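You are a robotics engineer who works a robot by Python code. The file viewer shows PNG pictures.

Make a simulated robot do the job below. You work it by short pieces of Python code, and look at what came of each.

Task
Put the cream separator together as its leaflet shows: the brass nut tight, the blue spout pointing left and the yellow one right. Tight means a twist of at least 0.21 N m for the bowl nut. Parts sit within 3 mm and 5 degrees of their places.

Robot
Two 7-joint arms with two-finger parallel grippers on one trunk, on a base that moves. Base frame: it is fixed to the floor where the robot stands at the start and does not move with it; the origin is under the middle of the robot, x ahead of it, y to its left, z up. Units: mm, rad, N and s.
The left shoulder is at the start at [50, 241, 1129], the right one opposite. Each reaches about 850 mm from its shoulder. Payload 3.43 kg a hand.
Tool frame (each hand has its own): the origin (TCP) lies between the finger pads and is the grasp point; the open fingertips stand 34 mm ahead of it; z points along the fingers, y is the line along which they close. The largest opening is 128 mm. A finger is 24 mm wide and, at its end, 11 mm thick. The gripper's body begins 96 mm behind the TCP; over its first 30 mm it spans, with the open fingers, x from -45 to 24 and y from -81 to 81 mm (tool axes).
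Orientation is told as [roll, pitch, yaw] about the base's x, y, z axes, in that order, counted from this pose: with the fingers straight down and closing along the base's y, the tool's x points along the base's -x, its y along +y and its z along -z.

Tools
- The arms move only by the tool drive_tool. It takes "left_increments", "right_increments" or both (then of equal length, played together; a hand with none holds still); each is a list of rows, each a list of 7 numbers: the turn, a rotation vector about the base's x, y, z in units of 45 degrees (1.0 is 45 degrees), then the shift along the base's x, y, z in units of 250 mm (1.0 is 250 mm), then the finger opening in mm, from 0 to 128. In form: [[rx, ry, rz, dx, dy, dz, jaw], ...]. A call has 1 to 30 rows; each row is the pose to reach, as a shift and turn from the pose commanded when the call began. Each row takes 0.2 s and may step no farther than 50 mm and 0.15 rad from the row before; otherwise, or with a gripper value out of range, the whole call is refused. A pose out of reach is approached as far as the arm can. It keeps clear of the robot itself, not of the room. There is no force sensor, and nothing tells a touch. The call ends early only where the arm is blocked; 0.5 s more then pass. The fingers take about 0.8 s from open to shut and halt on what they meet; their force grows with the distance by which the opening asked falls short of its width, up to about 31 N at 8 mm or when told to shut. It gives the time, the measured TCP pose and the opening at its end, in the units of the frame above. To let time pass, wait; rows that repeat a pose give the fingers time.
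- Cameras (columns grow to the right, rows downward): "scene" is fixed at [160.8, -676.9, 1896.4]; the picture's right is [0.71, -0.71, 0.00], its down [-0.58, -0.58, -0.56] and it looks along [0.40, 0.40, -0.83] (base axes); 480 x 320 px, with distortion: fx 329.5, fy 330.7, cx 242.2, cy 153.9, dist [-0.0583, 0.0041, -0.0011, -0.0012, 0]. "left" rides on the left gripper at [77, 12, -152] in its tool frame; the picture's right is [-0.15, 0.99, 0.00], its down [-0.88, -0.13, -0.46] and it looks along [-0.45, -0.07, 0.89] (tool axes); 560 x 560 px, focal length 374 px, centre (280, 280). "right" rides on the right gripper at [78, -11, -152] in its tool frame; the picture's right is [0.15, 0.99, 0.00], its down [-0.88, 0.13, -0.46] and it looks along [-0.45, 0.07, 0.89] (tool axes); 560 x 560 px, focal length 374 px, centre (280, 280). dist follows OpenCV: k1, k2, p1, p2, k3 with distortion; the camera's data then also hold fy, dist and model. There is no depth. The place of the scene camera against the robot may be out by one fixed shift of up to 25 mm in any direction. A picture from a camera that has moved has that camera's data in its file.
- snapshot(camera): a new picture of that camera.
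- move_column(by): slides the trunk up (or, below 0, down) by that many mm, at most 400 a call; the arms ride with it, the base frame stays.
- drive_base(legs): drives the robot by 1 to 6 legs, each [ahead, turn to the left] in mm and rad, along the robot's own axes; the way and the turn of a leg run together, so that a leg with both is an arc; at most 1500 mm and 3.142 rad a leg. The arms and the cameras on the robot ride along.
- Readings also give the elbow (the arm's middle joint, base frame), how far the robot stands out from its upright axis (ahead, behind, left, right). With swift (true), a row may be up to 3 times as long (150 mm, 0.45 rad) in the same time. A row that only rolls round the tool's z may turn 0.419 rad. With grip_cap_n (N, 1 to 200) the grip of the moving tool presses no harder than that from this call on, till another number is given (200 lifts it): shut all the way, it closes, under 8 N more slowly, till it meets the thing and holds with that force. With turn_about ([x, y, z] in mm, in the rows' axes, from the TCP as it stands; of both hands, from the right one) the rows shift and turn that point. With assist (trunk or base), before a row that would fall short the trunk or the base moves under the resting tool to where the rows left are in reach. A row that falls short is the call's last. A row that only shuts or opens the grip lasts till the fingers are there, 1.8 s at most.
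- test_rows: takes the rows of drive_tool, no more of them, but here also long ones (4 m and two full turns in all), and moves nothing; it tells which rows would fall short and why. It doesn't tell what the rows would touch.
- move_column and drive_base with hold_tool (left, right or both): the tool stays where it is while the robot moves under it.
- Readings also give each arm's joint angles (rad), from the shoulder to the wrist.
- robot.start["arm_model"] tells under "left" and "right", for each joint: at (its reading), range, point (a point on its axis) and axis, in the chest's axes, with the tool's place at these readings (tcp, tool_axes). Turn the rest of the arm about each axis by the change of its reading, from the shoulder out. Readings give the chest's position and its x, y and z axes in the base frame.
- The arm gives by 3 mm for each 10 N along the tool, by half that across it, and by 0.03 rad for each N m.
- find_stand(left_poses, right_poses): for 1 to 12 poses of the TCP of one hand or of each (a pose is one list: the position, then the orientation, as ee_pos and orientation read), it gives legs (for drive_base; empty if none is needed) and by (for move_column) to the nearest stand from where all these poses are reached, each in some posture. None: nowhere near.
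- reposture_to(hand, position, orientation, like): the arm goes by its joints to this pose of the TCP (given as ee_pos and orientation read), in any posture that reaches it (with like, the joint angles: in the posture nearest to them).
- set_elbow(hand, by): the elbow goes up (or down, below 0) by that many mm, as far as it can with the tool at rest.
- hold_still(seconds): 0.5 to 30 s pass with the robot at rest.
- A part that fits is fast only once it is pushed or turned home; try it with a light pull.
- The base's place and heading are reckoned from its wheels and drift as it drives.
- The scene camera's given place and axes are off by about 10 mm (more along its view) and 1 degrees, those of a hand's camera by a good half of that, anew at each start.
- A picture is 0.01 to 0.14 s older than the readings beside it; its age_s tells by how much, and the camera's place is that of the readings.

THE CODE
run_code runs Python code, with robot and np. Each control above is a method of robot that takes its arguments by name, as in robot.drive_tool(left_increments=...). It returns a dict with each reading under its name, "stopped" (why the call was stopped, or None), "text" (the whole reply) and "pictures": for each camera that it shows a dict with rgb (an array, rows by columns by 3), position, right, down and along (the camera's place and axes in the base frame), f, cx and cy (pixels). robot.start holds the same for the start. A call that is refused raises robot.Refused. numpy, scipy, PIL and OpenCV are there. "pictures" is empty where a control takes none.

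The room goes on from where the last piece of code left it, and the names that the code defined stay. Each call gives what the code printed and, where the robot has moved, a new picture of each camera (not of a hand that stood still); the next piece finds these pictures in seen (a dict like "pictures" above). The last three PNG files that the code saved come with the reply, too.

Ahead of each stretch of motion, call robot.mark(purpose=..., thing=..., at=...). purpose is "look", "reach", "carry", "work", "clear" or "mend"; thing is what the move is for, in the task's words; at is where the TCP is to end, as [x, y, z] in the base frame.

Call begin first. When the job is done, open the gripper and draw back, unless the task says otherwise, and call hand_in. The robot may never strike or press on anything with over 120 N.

Request:
begin()

```text
The code runs in /workdir/runs/start0.
t: 0.0
left_ee_pos: [441.2, 0.6, 1100.1]
left_orientation: [-0.002, 0.001, 0.001]
left_gripper_width: 127.7
left_joint angles: [1.822, 0.119, -1.225, 1.339, 1.745, -1.984, 1.302]
left_elbow: [348.5, 259.6, 1211.5]
right_ee_pos: [320.6, -303.2, 1067.4]
right_orientation: [-0.001, -0.001, -0.002]
right_gripper_width: 127.8
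right_joint angles: [-0.15, 2.131, 0.552, 2.14, 2.227, -1.55, 0.764]
right_elbow: [91.2, -497.8, 1298.4]
trunk travel left (down, up): [-300.0, 101.0]
robot x, y, heading: [4.0, -0.1, -0.0]
stands out: [486.0, 280.0, 327.0, 572.0]
chest position: [-0.3, -1.0, 1128.5]
chest axes: [[1.0, 0.0, 0.0], [0.0, 1.0, 0.0], [0.0, 0.0, 1.0]]
at 0 s; pictures: scene, right, left
```

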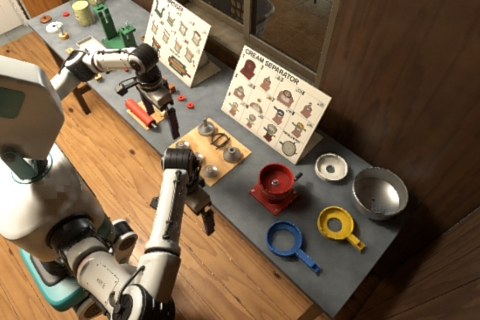

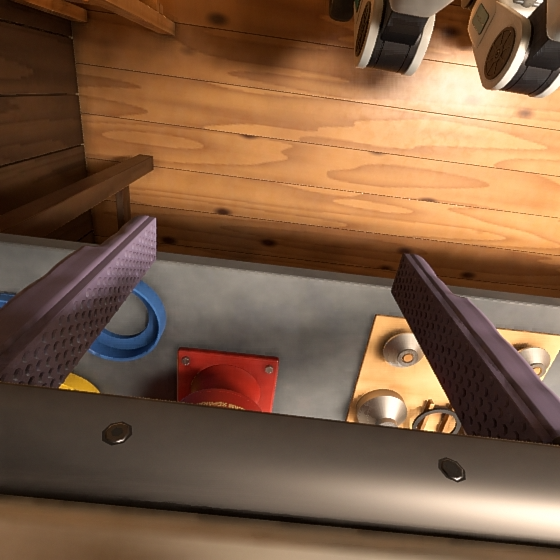

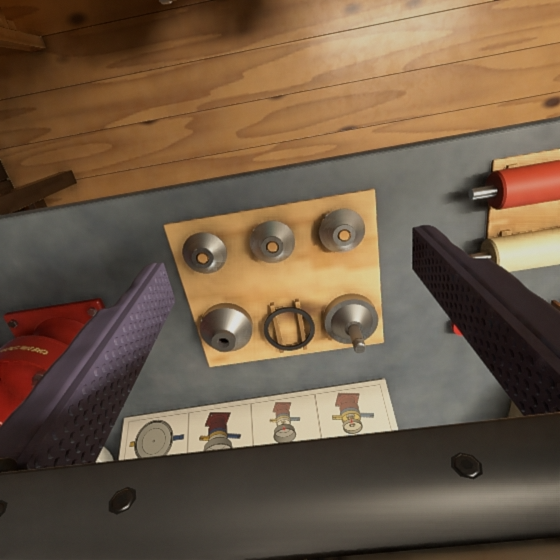

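```python
import numpy as np, cv2
from PIL import Image
print(robot.start.keys())
pics=robot.start['pictures']
for k,v in pics.items():
    print(k,{a:(b if a!='rgb' else b.shape) for a,b in v.items()})
def up(img,box,s,name):
    x0,y0,x1,y1=box
    im=Image.fromarray(img[y0:y1,x0:x1]).resize(((x1-x0)*s,(y1-y0)*s),Image.LANCZOS); im.save(name)
up(pics['scene']['rgb'],(210,30,350,170),8,'a.png')
up(pics['scene']['rgb'],(160,100,420,290),5,'b.png')
up(pics['left']['rgb'],(110,170,410,470),4,'c.png')
print(robot.start['arm_model'])
```

```text
dict_keys(['stopped', 'text', 't', 'left_ee_pos', 'left_orientation', 'left_gripper_width', 'left_joint angles', 'left_elbow', 'right_ee_pos', 'right_orientation', 'right_gripper_width', 'right_joint angles', 'right_elbow', 'trunk travel left (down, up)', 'robot x, y, heading', 'stands out', 'chest position', 'chest axes', 'pictures', 'arm_model'])
scene {'position': array([ 160.8, -676.9, 1896.4]), 'right': array([ 0.7069, -0.7073,  0.    ]), 'down': array([-0.584 , -0.5837, -0.5642]), 'along': array([ 0.399 ,  0.3988, -0.8257]), 'f': 329.5, 'cx': 242.2, 'cy': 153.9, 'fy': 330.7, 'dist': array([-0.0583,  0.0041, -0.0011, -0.0012,  0.    ]), 'model': 'radial', 'age_s': 0.105, 'rgb': (320, 480, 3)}
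right {'position': array([ 242.6, -313.4, 1218.4]), 'right': array([-1.434e-01,  9.897e-01, -1.000e-04]), 'down': array([0.8801, 0.1276, 0.4574]), 'along': array([ 0.4526,  0.0655, -0.8893]), 'f': 373.6, 'cx': 280.0, 'cy': 280.0, 'age_s': 0.1, 'rgb': (560, 560, 3)}
left {'position': array([ 364.5,   13.3, 1253.6]), 'right': array([ 1.454e-01,  9.894e-01, -1.000e-04]), 'down': array([ 0.8814, -0.1295,  0.4542]), 'along': array([ 0.4494, -0.0661, -0.8909]), 'f': 373.6, 'cx': 280.0, 'cy': 280.0, 'age_s': 0.092, 'rgb': (560, 560, 3)}
{'left': {'at': [1.82212, 0.11851, -1.22574, 1.33832, 1.74515, -1.98496, 1.30149], 'range': [[-1.15192, 2.96706], [-0.40143, 2.56563], [-2.56563, 2.56563], [0.03491, 2.51327], [-2.86234, 2.86234], [-2.00713, 2.00713], [-3.00197, 3.00197]], 'point': [[50.0, 176.8, 0.0], [50.0, 241.2, 0.0], [139.4, 252.1, 23.0], [348.6, 259.1, 83.7], [390.7, 181.0, 125.5], [440.6, 1.1, 207.6], [440.6, 1.1, 152.6]], 'axis': [[0.0, -1.0, 0.0], [-0.2488, 0.0, 0.9686], [-0.9618, -0.1182, -0.247], [0.2728, -0.3359, -0.9015], [-0.2445, 0.8821, -0.4026], [-0.9637, -0.267, 0.0002], [0.0002, 0.0003, 1.0]], 'slides': [False, False, False, False, False, False, False], 'tcp': [440.5, 1.0, -28.4], 'tool_axes': [[-1.0, -0.001, 0.0002], [-0.001, 1.0, -0.0003], [-0.0002, -0.0003, -1.0]]}, 'right': {'at': [-0.1501, 2.13035, 0.55117, 2.14047, 2.22634, -1.5495, 0.76498], 'range': [[-1.15192, 2.96706], [-0.40143, 2.56563], [-2.56563, 2.56563], [0.03491, 2.51327], [-2.86234, 2.86234], [-2.00713, 2.00713], [-3.00197, 3.00197]], 'point': [[50.0, -176.7, 0.0], [50.0, -241.1, 0.0], [57.4, -320.0, 48.8], [92.8, -498.3, 168.9], [173.3, -443.2, 179.1], [320.6, -302.2, 174.8], [320.7, -302.2, 119.8]], 'axis': [[0.0, -1.0, 0.0], [-0.9887, 0.0, 0.1496], [0.0794, -0.8475, 0.5249], [-0.4097, 0.4522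, 0.7922], [0.7223, 0.6912, -0.021], [0.6914, -0.7225, 0.0006], [0.0006, -0.0002, -1.0]], 'slides': [False, False, False, False, False, False, False], 'tcp': [320.8, -302.3, -61.2], 'tool_axes': [[-1.0, 0.0017, -0.0006], [0.0017, 1.0, -0.0002], [0.0006, -0.0002, -1.0]]}}
at 0 s; pictures: a.png, b.png, c.png
```

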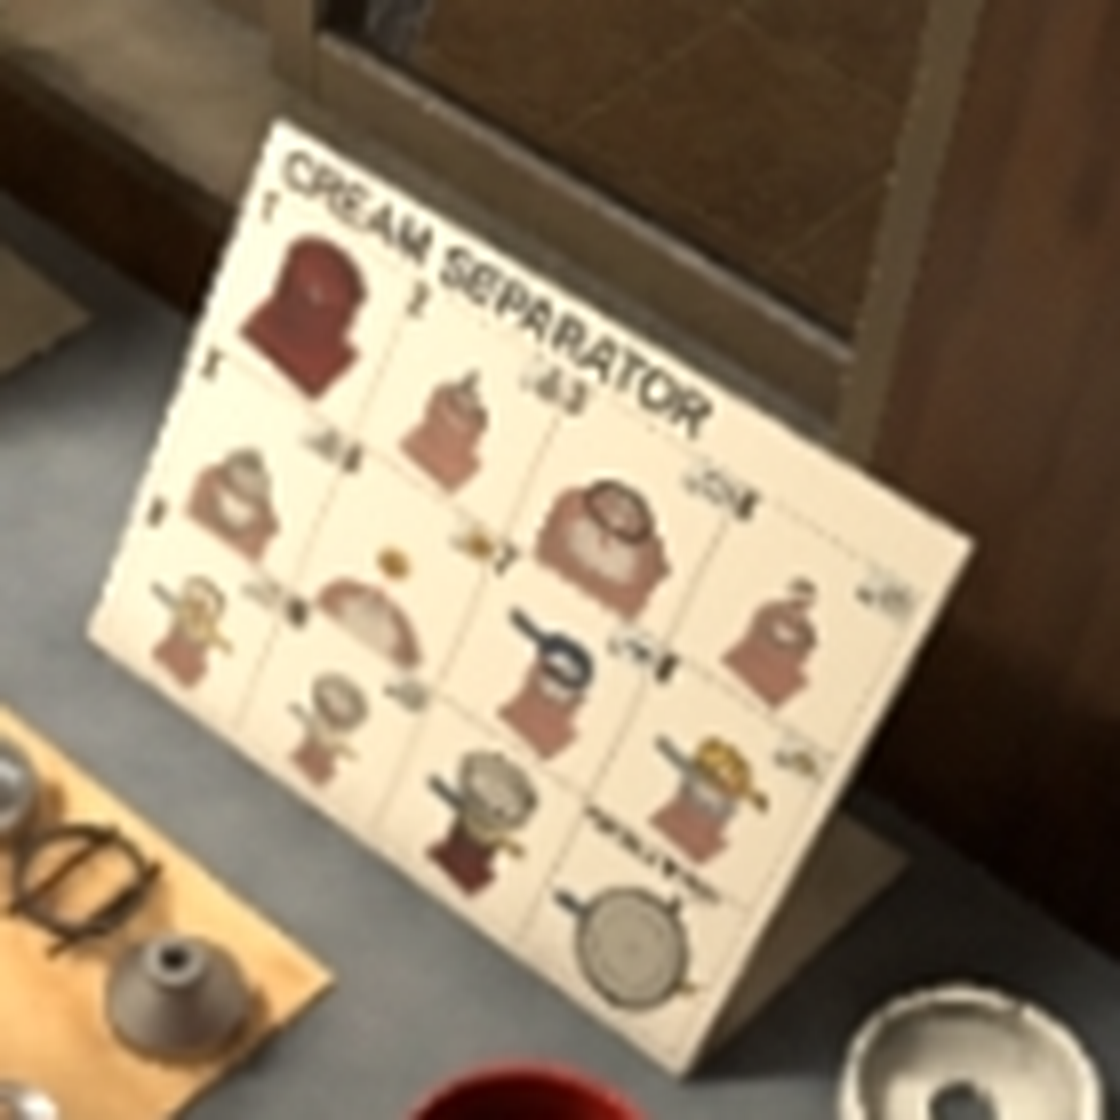

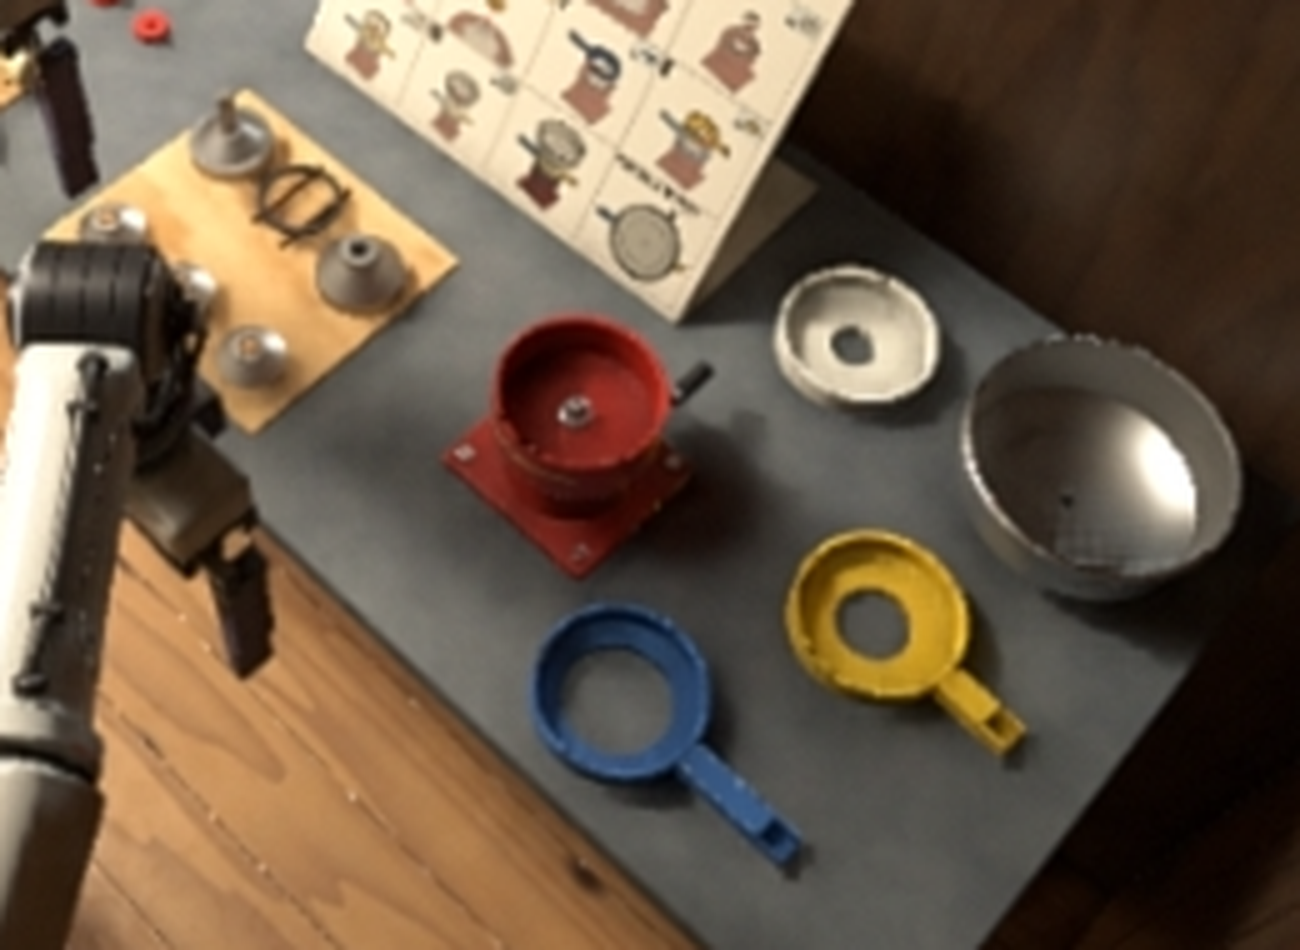

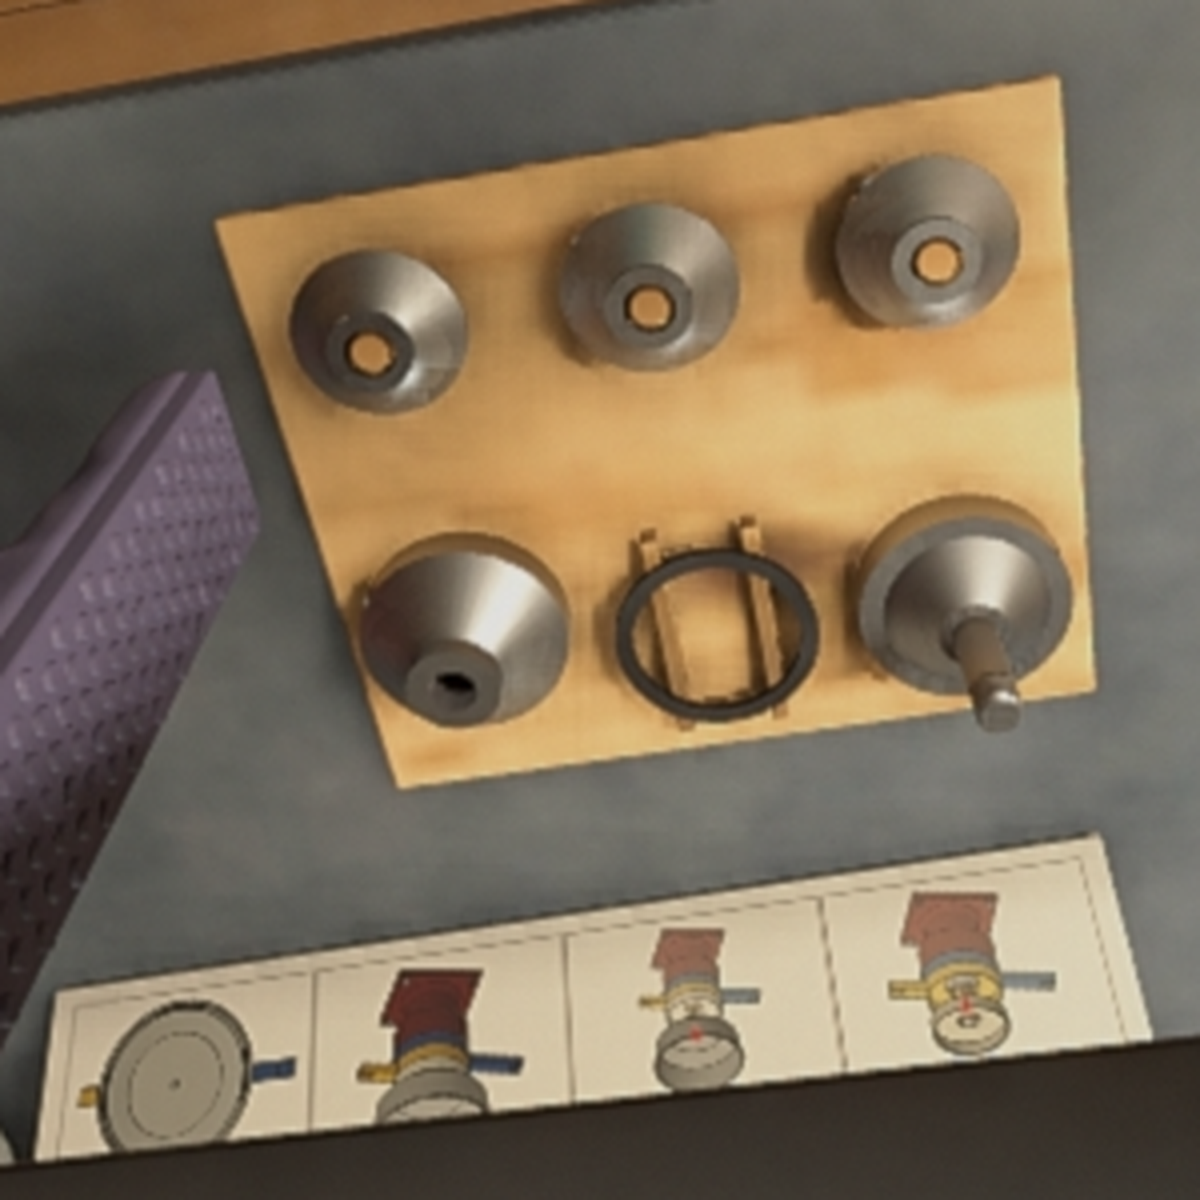

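```python
def avg(cam,n=6):
    ims=[]
    for i in range(n):
        r=robot.snapshot(camera=cam); p=r['pictures'][cam]; ims.append(p['rgb'].astype(float))
    p=dict(p); p['rgb']=np.clip(np.mean(ims,0)+.5,0,255).astype(np.uint8); return p
S0=avg('scene',8)
up(S0['rgb'],(0,0,480,320),3,'a.png')
up(S0['rgb'],(20,0,260,160),6,'b.png')
up(pics['right']['rgb'],(0,200,560,460),3,'c.png')
```

```text
at 0 s; pictures: a.png, b.png, c.png
```

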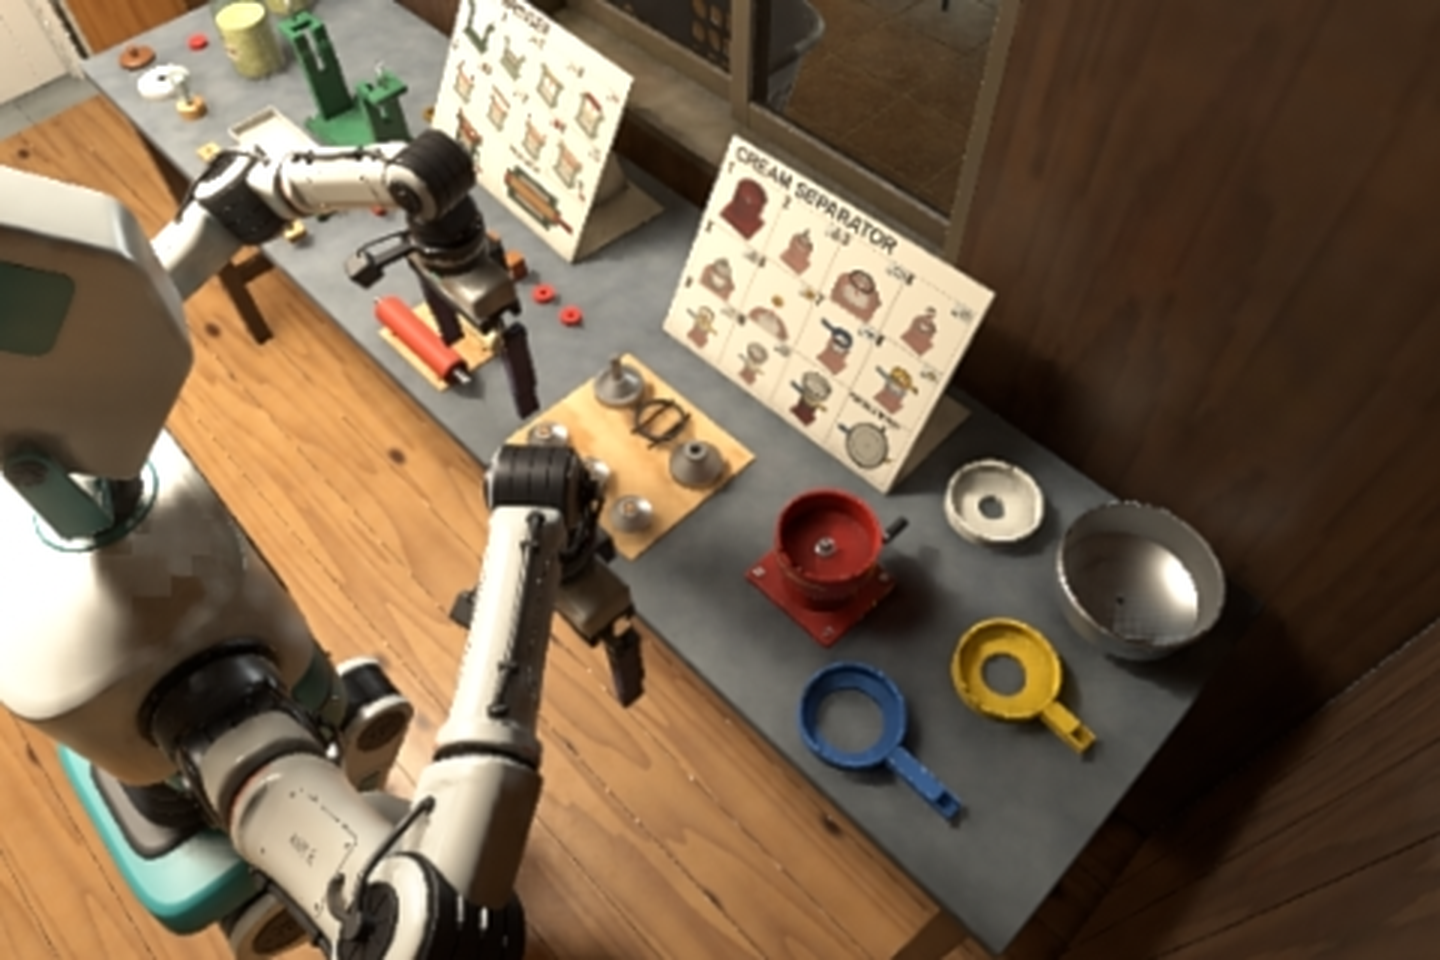

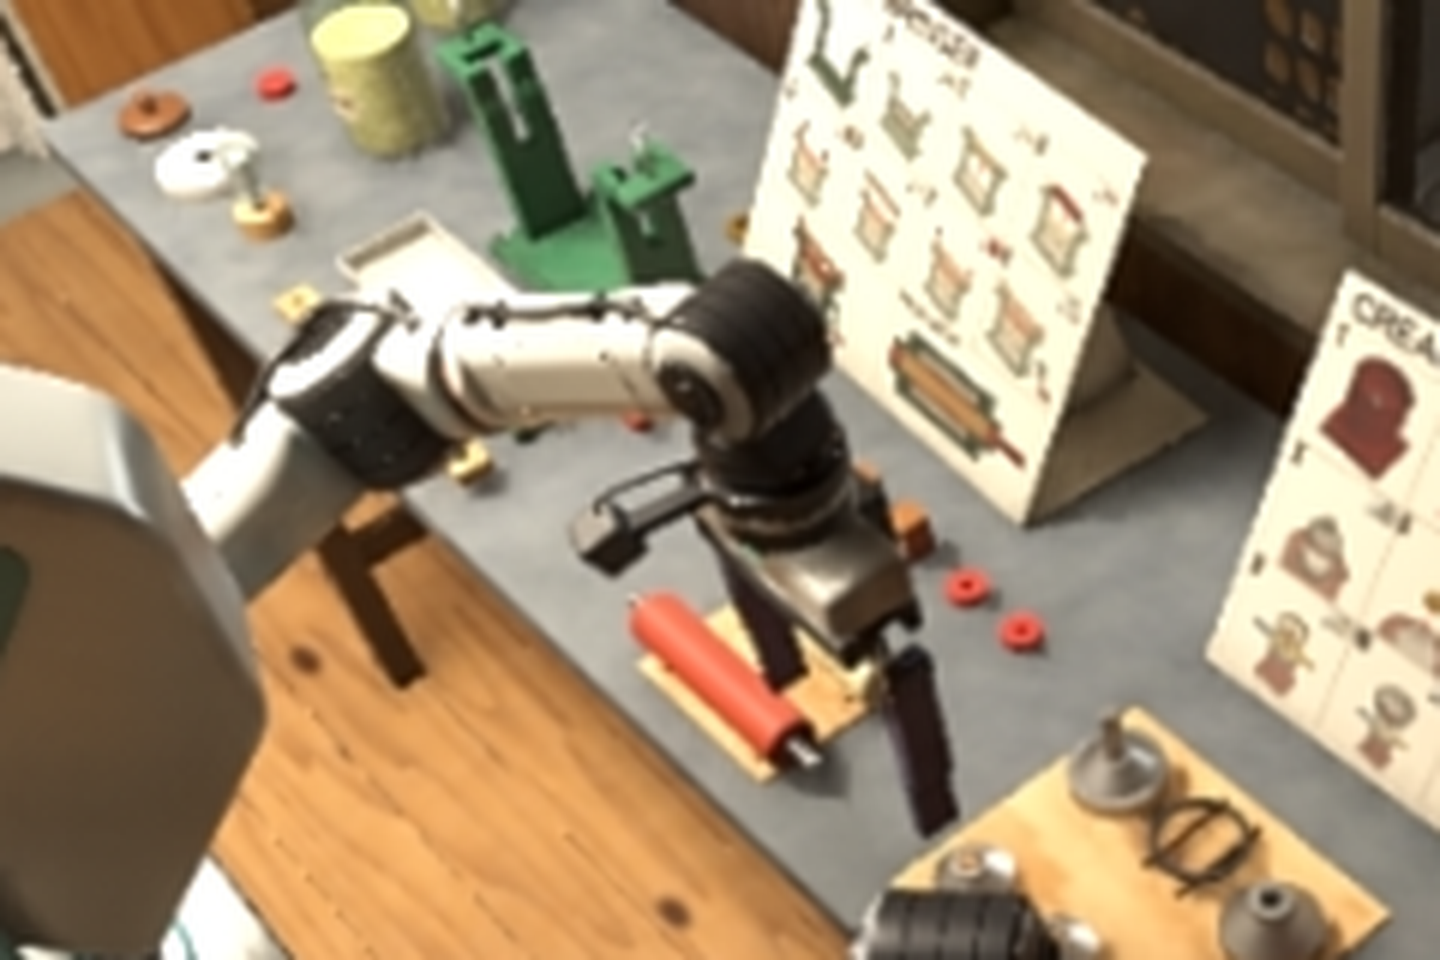

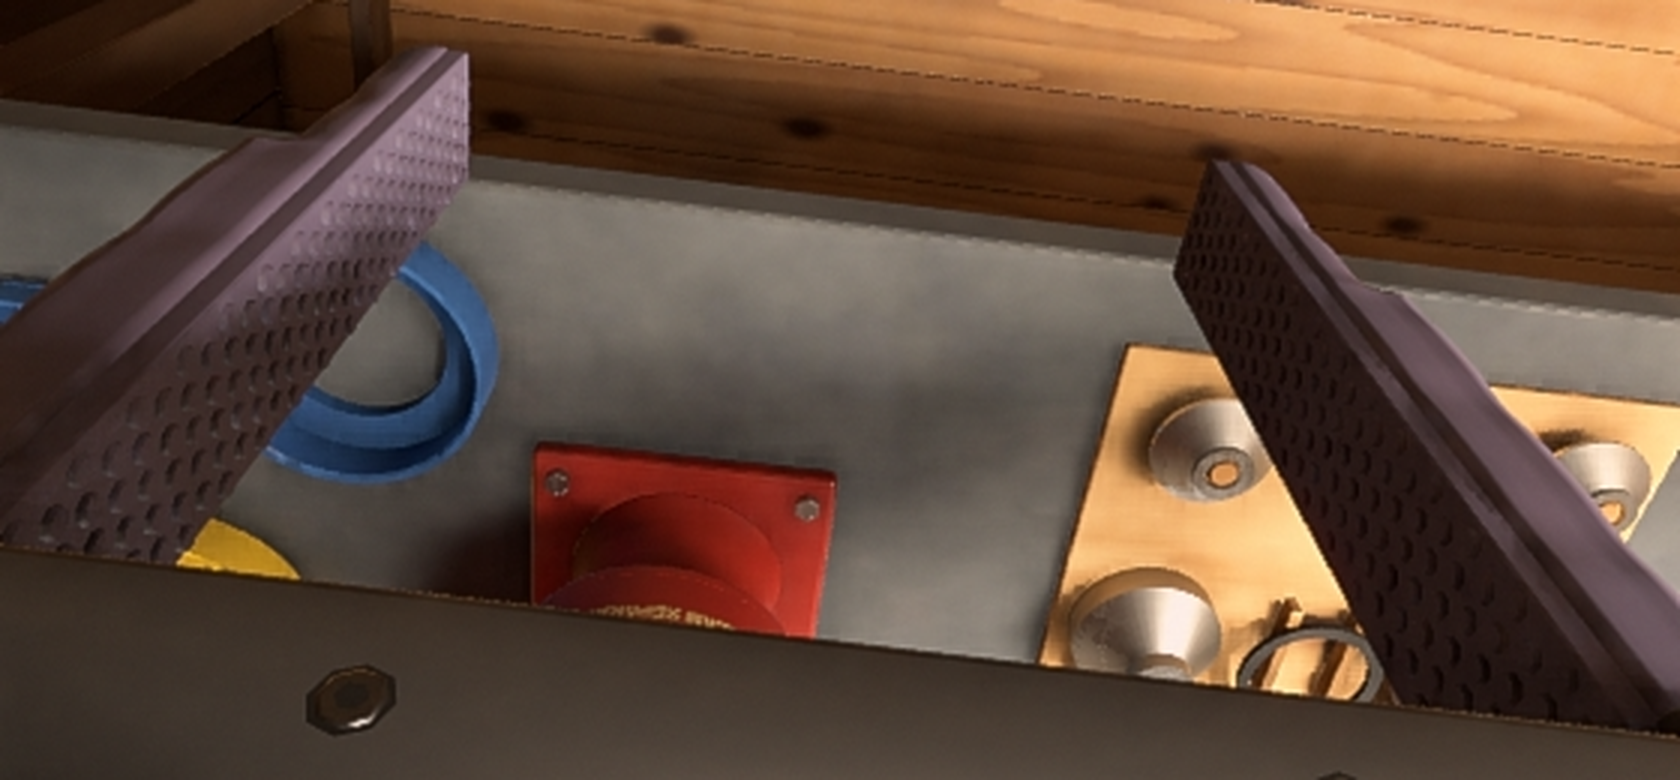

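```python
from scipy.spatial.transform import Rotation as Rot
from scipy.optimize import least_squares
np.set_printoptions(precision=2,suppress=True,linewidth=160)
def ray(p,uv):
    u,v=uv
    if 'dist' in p:
        K=np.array([[p['f'],0,p['cx']],[0,p['fy'],p['cy']],[0,0,1]])
        x,y=cv2.undistortPoints(np.array([[[u,v]]],float),K,np.array(p['dist']))[0,0]
    else: x,y=(u-p['cx'])/p['f'],(v-p['cy'])/p['f']
    d=x*np.array(p['right'])+y*np.array(p['down'])+np.array(p['along'])
    return np.array(p['position'],float),d/np.linalg.norm(d)
def onz(p,uv,z):
    o,d=ray(p,uv); return o+d*(z-o[2])/d[2]
def tri(obs):
    A=np.zeros((3,3));b=np.zeros(3);rs=[ray(p,uv) for p,uv in obs]
    for o,d in rs:
        M=np.eye(3)-np.outer(d,d);A+=M;b+=M@o
    X=np.linalg.solve(A,b)
    return X,[round(float(np.linalg.norm(np.cross(X-o,d))),1) for o,d in rs]
def proj(p,X):
    X=np.atleast_2d(X)-np.array(p['position'])
    x=X@p['right'];y=X@p['down'];z=X@p['along'];x=x/z;y=y/z
    if 'dist' in p:
        k1,k2,p1,p2,k3=p['dist'];r2=x*x+y*y;f=1+k1*r2+k2*r2*r2
        x,y=x*f+2*p1*x*y+p2*(r2+2*x*x),y*f+p1*(r2+2*y*y)+2*p2*x*y
        return np.stack([p['cx']+p['f']*x,p['cy']+p['fy']*y],1)
    return np.stack([p['cx']+p['f']*x,p['cy']+p['f']*y],1)
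L0=avg('left',4);R0=avg('right',4)
print('corner',tri([(L0,(164.3,225)),(R0,(376.3,314.7))]),tri([(L0,(164.3,225)),(R0,(376.3,314.7)),(S0,(160+250/5,100+433/5))]))
print('disc R top',tri([(L0,(110+371/4,170+353/4)),(R0,(1222/3,200+473/3))]),tri([(L0,(110+371/4,170+353/4)),(R0,(1222/3,200+473/3)),(S0,(160+249/5,100+347/5))]))
print('disc L top',tri([(L0,(110+937/4,170+261/4)),(R0,(1609/3,200+513/3))]))
print('corner far right',tri([(L0,(209.8,367)),(S0,(160+458/5,100+263/5))]))
print('corner far left',tri([(L0,(384,342)),(S0,(160+247/5,100+88/5))]))
print('hood',tri([(L0,(110+455/4,170+682/4)),(S0,(160+360/5,100+247/5))]))
print('leaflet BR',tri([(L0,(110+57/4,170+992/4)),(S0,(160+677/5,100+322/5))]))
print('leaflet BL',tri([(L0,(110+1098/4,170+833/4)),(S0,(160+304/5,100+47/5))]))
print('screw',tri([(R0,(558/3,200+483/3)),(S0,(160+581/5,100+553/5))]),tri([(R0,(807/3,200+509/3)),(S0,(160+464/5,100+453/5))]))
```

```text
corner (array([ 490.17, -151.16,  803.39]), [3.5, 3.5]) (array([ 497.52, -154.97,  790.89]), [2.4, 10.1, 8.5])
disc R top (array([ 530.03, -105.79,  833.78]), [2.9, 2.9]) (array([ 539.07, -109.53,  819.64]), [1.7, 11.3, 10.1])
disc L top (array([524.39,  66.83, 836.91]), [2.7, 2.7])
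corner far right (array([ 737.71, -157.61,  779.2 ]), [4.8, 4.8])
corner far left (array([754.79, 127.89, 748.06]), [3.5, 3.5])
hood (array([ 667.98, -112.27,  818.76]), [0.1, 0.1])
leaflet BR (array([ 817.05, -325.09,  787.99]), [5.6, 5.6])
leaflet BL (array([822.3 , 123.55, 757.07]), [5.6, 5.6])
screw (array([ 612.95, -401.84,  782.73]), [4.4, 4.4]) (array([ 612.74, -280.61,  780.72]), [5.9, 5.9])
at 0 s; pictures: none, as the robot has not moved
```

```python
def ortho(p,z,xr,yr,s,name=None,grid=50):
    # top view: up = +x, left = +y
    xs=np.arange(xr[1],xr[0],-1/s);ys=np.arange(yr[1],yr[0],-1/s)
    X,Y=np.meshgrid(xs,ys,indexing='ij')
    uv=proj(p,np.stack([X.ravel(),Y.ravel(),np.full(X.size,z)],1)).reshape(X.shape+(2,)).astype(np.float32)
    im=cv2.remap(p['rgb'],uv[...,0]-0.0,uv[...,1]-0.0,cv2.INTER_CUBIC)
    if grid:
        for x in np.arange(np.ceil(xr[0]/grid)*grid,xr[1],grid):
            r=int((xr[1]-x)*s);cv2.line(im,(0,r),(12,r),(0,255,0),1);cv2.putText(im,str(int(x)),(14,r+4),0,0.4,(0,255,0),1)
            for y in np.arange(np.ceil(yr[0]/grid)*grid,yr[1],grid): cv2.circle(im,(int((yr[1]-y)*s),r),1,(0,255,0),-1)
        for y in np.arange(np.ceil(yr[0]/grid)*grid,yr[1],grid):
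            c=int((yr[1]-y)*s);cv2.putText(im,str(int(y)),(c-14,12),0,0.4,(0,255,0),1)
    if name: Image.fromarray(im).save(name)
    return im
_=ortho(S0,780,(350,1100),(-900,300),1.2,'a.png')
_=ortho(S0,780,(350,1200),(100,1700),0.9,'b.png',100)
for n,uv,z in [('red rim',(276.5,178.5),930),('spindle',(275,182),880),('blue',(284,239),810),('yellow',(335.5,223),810),('white',(331.5,166.5),810),('tank',(380,191.5),870),('brass?',(143,37.5),790),('brass2',(98,77),790)]:
    print(n,onz(S0,uv,z))
```

```text
red rim [ 638.79 -363.32  930.  ]
spindle [ 649.13 -352.81  880.  ]
blue [ 538.74 -500.97  810.  ]
yellow [ 710.31 -592.23  810.  ]
white [ 890.6  -441.44  810.  ]
tank [ 888.04 -640.24  870.  ]
brass? [854.17 777.36 790.  ]
brass2 [517.23 679.41 790.  ]
at 0 s; pictures: a.png, b.png
```

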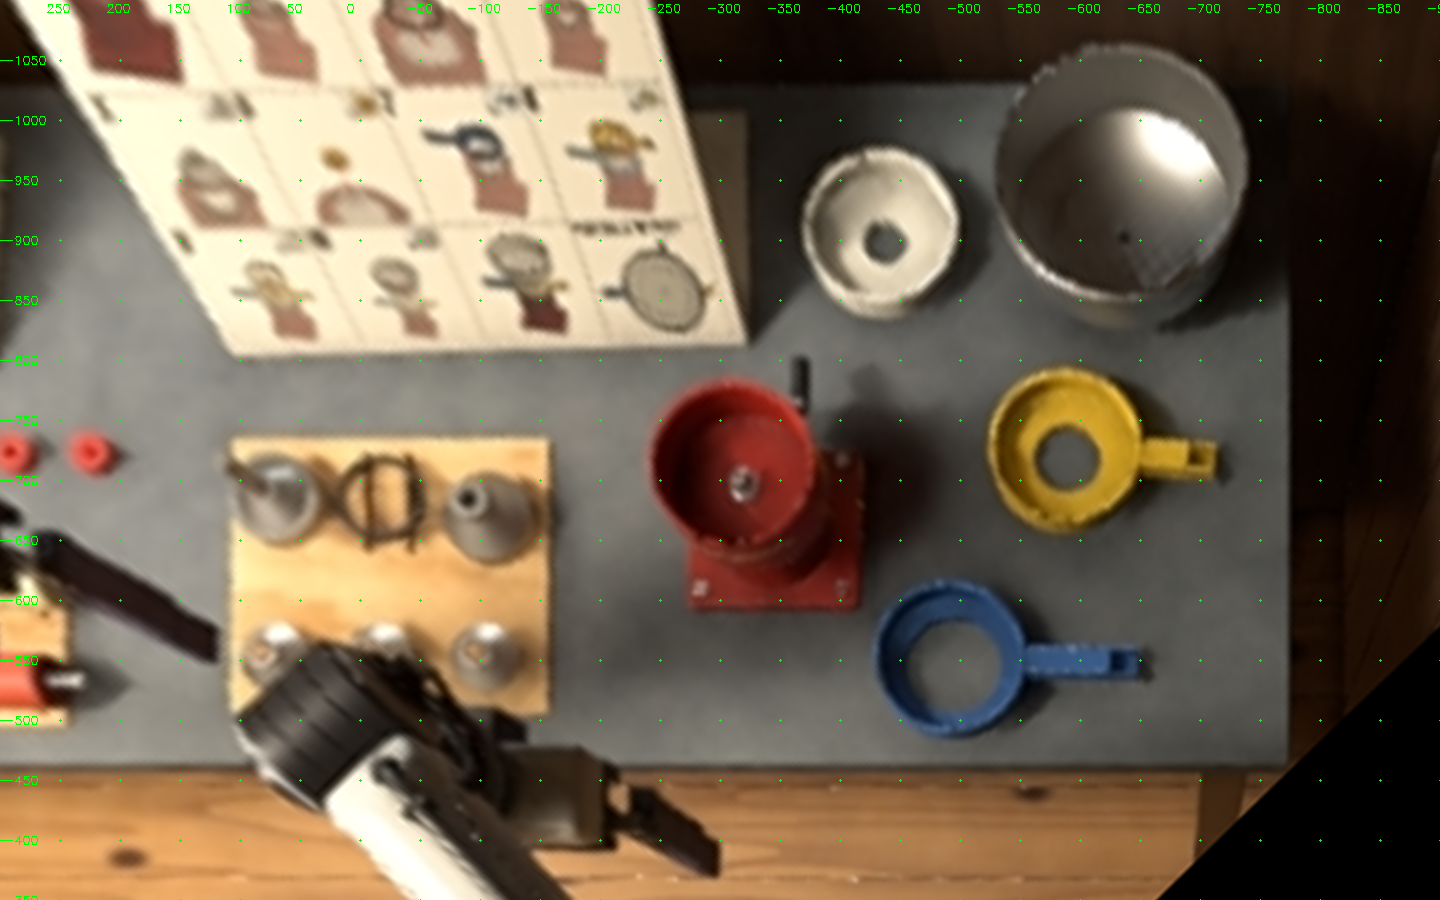

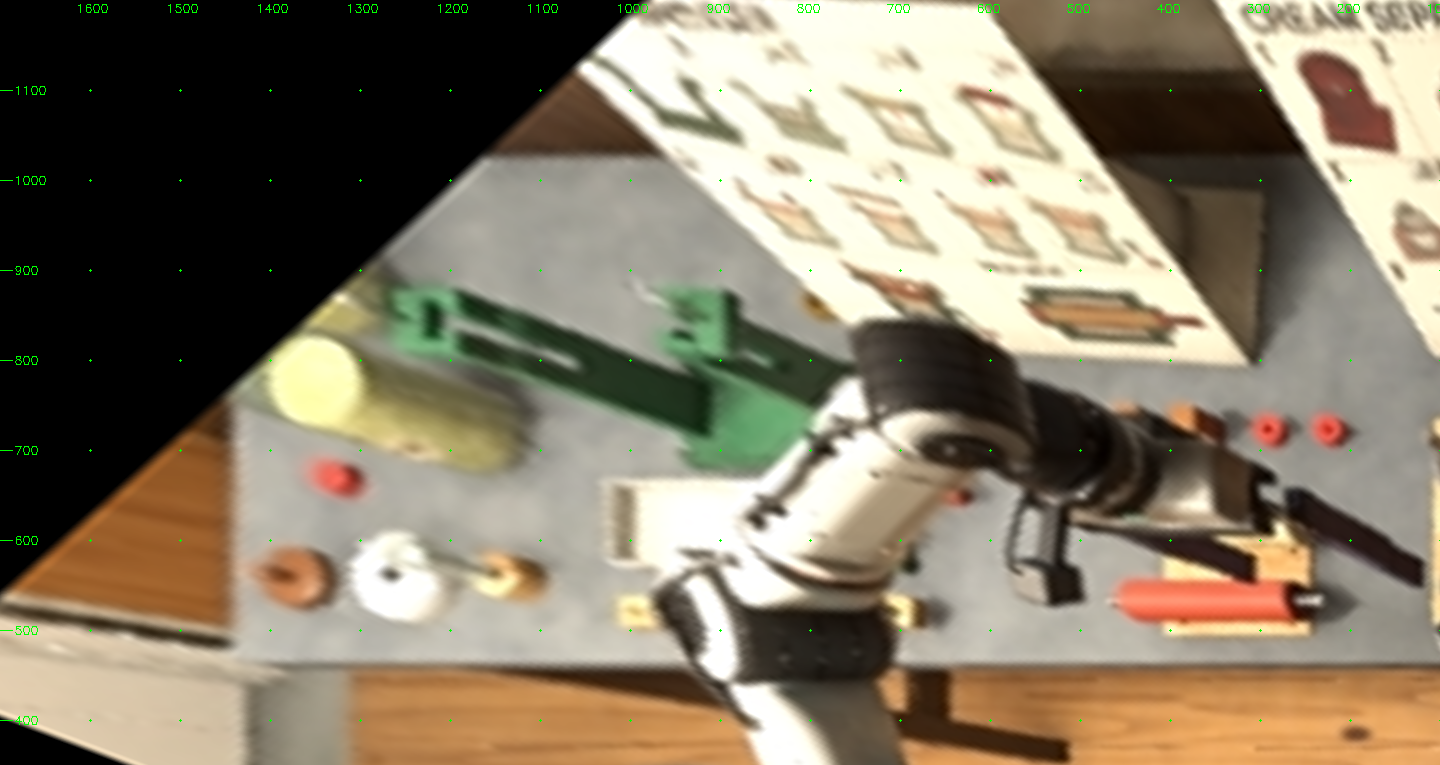

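```python
R_0=np.diag([-1.,1,-1])
def Rm(rpy): return Rot.from_euler('xyz',rpy).as_matrix()@R_0
def Rd(roll=0,pitch=0,yaw=0): return Rm(np.radians([roll,pitch,yaw]))
def rpy(R): return Rot.from_matrix(R@R_0.T).as_euler('xyz')
st=dict(robot.start)
def pose(h,s=None):
    s=s or st
    return np.array(s[h+'_ee_pos'],float),Rm(s[h+'_orientation'])
# nominal hand-eye from the start
HE={}
for h in('left','right'):
    p,R=pose(h);c=pics[h]
    HE[h]=(R.T@(c['position']-p),R.T@np.stack([c['right'],c['down'],c['along']],1))
    print(h,HE[h][0],'\n',HE[h][1].round(3).tolist())
def camat(h,p,R):
    t,C=HE[h];M=R@C
    return dict(position=p+R@t,right=M[:,0],down=M[:,1],along=M[:,2],f=373.6,cx=280.,cy=280.)
def ony(p,uv,y):
    o,d=ray(p,uv);return o+d*(y-o[1])/d[1]
TL=ony(S0,(244.3,44.7),105);TR=ony(S0,(331.5,97.5),-322);print(TL,TR)
corn=np.array([[812,-322,780],[803,105,780],TL,TR])
for P,Rr in [((660,-200,1150),Rd(0,-42,0)),((660,-200,1150),Rd(0,-42,-8)),((670,-180,1140),Rd(0,-44,-8)),((670,-170,1150),Rd(0,-40,-8))]:
    c=camat('right',np.array(P,float),Rr);print(P,c['position'],proj(c,corn).round(0).tolist())
print(proj(L0,[[750,-270,785],[780,-300,785],[720,-240,785]]))
```

```text
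left [  76.84   12.47 -153.45] 
 [[-0.146, -0.881, -0.45], [0.989, -0.131, -0.065], [-0.002, -0.455, 0.891]]
right [  77.83  -10.51 -151.07] 
 [[0.145, -0.88, -0.452], [0.989, 0.129, 0.067], [-0.001, -0.457, 0.89]]
[ 955.4   105.   1047.39] [ 963.65 -322.   1050.76]
(660, -200, 1150) [ 501.08 -210.51 1210.19] [[192.0, 19.0], [542.0, 73.0], [487.0, 316.0], [167.0, 279.0]]
(660, -200, 1150) [ 501.16 -188.29 1210.19] [[212.0, 35.0], [587.0, 41.0], [539.0, 310.0], [202.0, 287.0]]
(670, -180, 1140) [ 509.18 -168.01 1194.6 ] [[192.0, 18.0], [586.0, 25.0], [529.0, 307.0], [185.0, 282.0]]
(670, -170, 1150) [ 513.34 -158.59 1215.7 ] [[186.0, 39.0], [556.0, 45.0], [518.0, 313.0], [176.0, 291.0]]
[[142.56 380.31]
 [130.83 395.96]
 [154.91 363.84]]
at 0 s; pictures: none, as the robot has not moved
```

```python
import time
from scipy.spatial.transform import Slerp
cmd={h:[pose(h)[0],pose(h)[1],128.] for h in('left','right')}
cmd['left'][1]=Rd();cmd['right'][1]=Rd()
LOG=[]
def plan(h,wps,blend=30,ease=True):
    """wps: (p,R,jaw,v) v= mm per row; returns list of (p,R,jaw)"""
    P=[cmd[h][0].copy()];Rs=[cmd[h][1]];J=[cmd[h][2]];T=[0.]
    for w in wps:
        p,R,j,v=(list(w)+[None]*4)[:4]
        p=P[-1] if p is None else np.array(p,float);R=Rs[-1] if R is None else R;j=J[-1] if j is None else j;v=v or 42
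        rv=Rot.from_matrix(R@Rs[-1].T).as_rotvec()
        dt=max(np.linalg.norm(p-P[-1])/v,np.linalg.norm(rv)/0.135,1e-3)
        P.append(p);Rs.append(R);J.append(j);T.append(T[-1]+dt)
    T=np.array(T);P=np.array(P);sl=Slerp(T,Rot.from_matrix(np.array(Rs)))
    def pos(t):
        p=np.array([np.interp(t,T,P[:,k]) for k in range(3)])
        for i in range(1,len(T)-1):
            l0=np.linalg.norm(P[i]-P[i-1]);l1=np.linalg.norm(P[i+1]-P[i])
            if l0<1e-6 or l1<1e-6 or blend<=0: continue
            f0=min(.45,blend/l0);f1=min(.45,blend/l1)
            ta=T[i]-f0*(T[i]-T[i-1]);tb=T[i]+f1*(T[i+1]-T[i])
            if ta<t<tb:
                A=P[i]+f0*(P[i-1]-P[i]);B=P[i]+f1*(P[i+1]-P[i])
                d0=T[i]-ta;d1=tb-T[i];x=t-ta
                # u from time, smooth
                u=0.5*x/d0 if x<d0 else 0.5+0.5*(x-d0)/d1
                p=(1-u)**2*A+2*u*(1-u)*P[i]+u*u*B
        return p
    tot=T[-1]
    for extra in range(0,30):
        n=max(1,int(np.ceil(tot+(1.0 if ease and tot>1.5 else 0))))+extra
        w=np.ones(n)
        if ease and n>=3: w[0]=.5;w[-1]=.45
        ts=np.minimum(np.cumsum(w)/w.sum()*tot,tot)
        out=[(pos(t),sl(t).as_matrix(),float(np.interp(t,T,J))) for t in ts]
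        pp=[P[0]]+[o[0] for o in out];rr=[Rs[0]]+[o[1] for o in out]
        if max(np.linalg.norm(np.diff(pp,axis=0),axis=1))<49 and max(Rot.from_matrix(rr[i+1]@rr[i].T).magnitude() for i in range(n))<0.148: break
    return out
def torows(h,seq):
    p0,R0,_=cmd[h]
    return [[float(x) for x in list(Rot.from_matrix(R@R0.T).as_rotvec()/(np.pi/4))+list((p-p0)/250)+[np.clip(j,0,128)]] for p,R,j in seq]
def upd(r):
    global st
    st={**st,**{k:v for k,v in r.items() if k!='pictures'}}
def show(hs):
    for h in hs:
        p,R=pose(h);print(h,'at',p,np.degrees(rpy(R)),'jaw',st[h+'_gripper_width'],'| err',p-cmd[h][0],np.degrees(Rot.from_matrix(R@cmd[h][1].T).as_rotvec()),'q',st[h+'_joint angles'])
def run(seqs,quiet=False,**kw):
    n=max(len(s) for s in seqs.values())
    seqs={h:s+[s[-1]]*(n-len(s)) for h,s in seqs.items()}
    k=int(np.ceil(n/30));m=int(np.ceil(n/k))
    for i in range(0,n,m):
        r=robot.drive_tool(**{h+'_increments':torows(h,s[i:i+m]) for h,s in seqs.items()},**kw)
        upd(r)
        for h,s in seqs.items(): cmd[h]=list(s[i:i+m][-1])
        if r['stopped']: print('STOPPED',r['stopped'],r['text']);break
    if not quiet: print('t',st['t'],'rows',n);show(seqs)
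    return r
def go(h,*wps,blend=30,ease=True,**kw): return run({h:plan(h,wps,blend,ease)},**kw)
def test(h,*wps,blend=30):
    s=plan(h,wps,blend)
    if len(s)>30: s=[s[int(round(i))] for i in np.linspace(0,len(s)-1,30)]
    r=robot.test_rows(**{h+'_increments':torows(h,s)});print(r['text'])
def snap(cam,n=3):
    p=avg(cam,n)
    if cam!='scene':
        r=robot.snapshot(camera=cam)
        p['hand']=cam
        if cam+'_ee_pos' in r: upd(r)
        p['tcp']=pose(cam)
    p['base']=st['robot x, y, heading']
    return p
A=((540,-255,1130),Rd(0,-16,-4));B=((670,-170,1150),Rd(0,-40,-8))
test('right',A,B)
robot.mark(purpose='look',thing='leaflet',at=[670,-170,1150])
r=go('right',A);print(r['text']);print(r['pictures'].keys())
R1=snap('right');S1=snap('scene')
r=go('right',B)
R2=snap('right',6);S2=snap('scene')
up(R1['rgb'],(0,0,560,560),2,'a.png')
Image.fromarray(R2['rgb'][0:350,130:560][::-1,::-1]).resize((430*4,350*4),Image.LANCZOS).save('b.png')
```

```text
right hand would fall short: row 9, 10, 11 (row 9: joint 1, 2 at its end (1 is at the shoulder); short by 17.0 mm and 0.035 rad; another posture of the arm reaches the last pose; with assist the robot looks for a place from which the rows are in reach)
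t 1.9 rows 7
right at [ 539.6 -252.  1129.5] [  0.   -15.99  -4.18] jaw 127.8 | err [-0.4  3.  -0.5] [ 0.    0.01 -0.18] q [-0.703, 2.501, 0.979, 1.461, 2.039, -1.443, 0.719]
t: 1.9
left_ee_pos: [441.1, 0.6, 1100.0]
left_orientation: [-0.002, 0.001, 0.0]
left_gripper_width: 127.7
left_joint angles: [1.82, 0.119, -1.227, 1.34, 1.744, -1.983, 1.302]
left_elbow: [349.5, 260.2, 1213.9]
right_ee_pos: [539.6, -252.0, 1129.5]
right_orientation: [0.0, -0.279, -0.073]
right_gripper_width: 127.8
right_joint angles: [-0.703, 2.501, 0.979, 1.461, 2.039, -1.443, 0.719]
right_elbow: [227.2, -414.1, 1319.9]
right joints allow a turn about the tool's z of: [2.269, -3.665]
trunk travel left (down, up): [-300.0, 101.0]
robot x, y, heading: [4.0, -0.1, -0.0]
stands out: [565.0, 280.0, 327.0, 487.0]
chest position: [-0.6, -0.0, 1130.3]
chest axes: [[1.0, 0.0, 0.0001], [0.0, 1.0, 0.0], [-0.0001, 0.0, 1.0]]
dict_keys([])
t 3.2 rows 5
right at [ 609.3 -210.  1139.4] [ -0.23 -28.82  -6.36] jaw 127.8 | err [-60.7 -40.  -10.6] [ 1.21 11.12  1.51] q [-1.141, 2.56, 1.607, 1.368, 1.471, -1.597, 0.883]
at 3 s; pictures: scene, right, a.png, b.png
```

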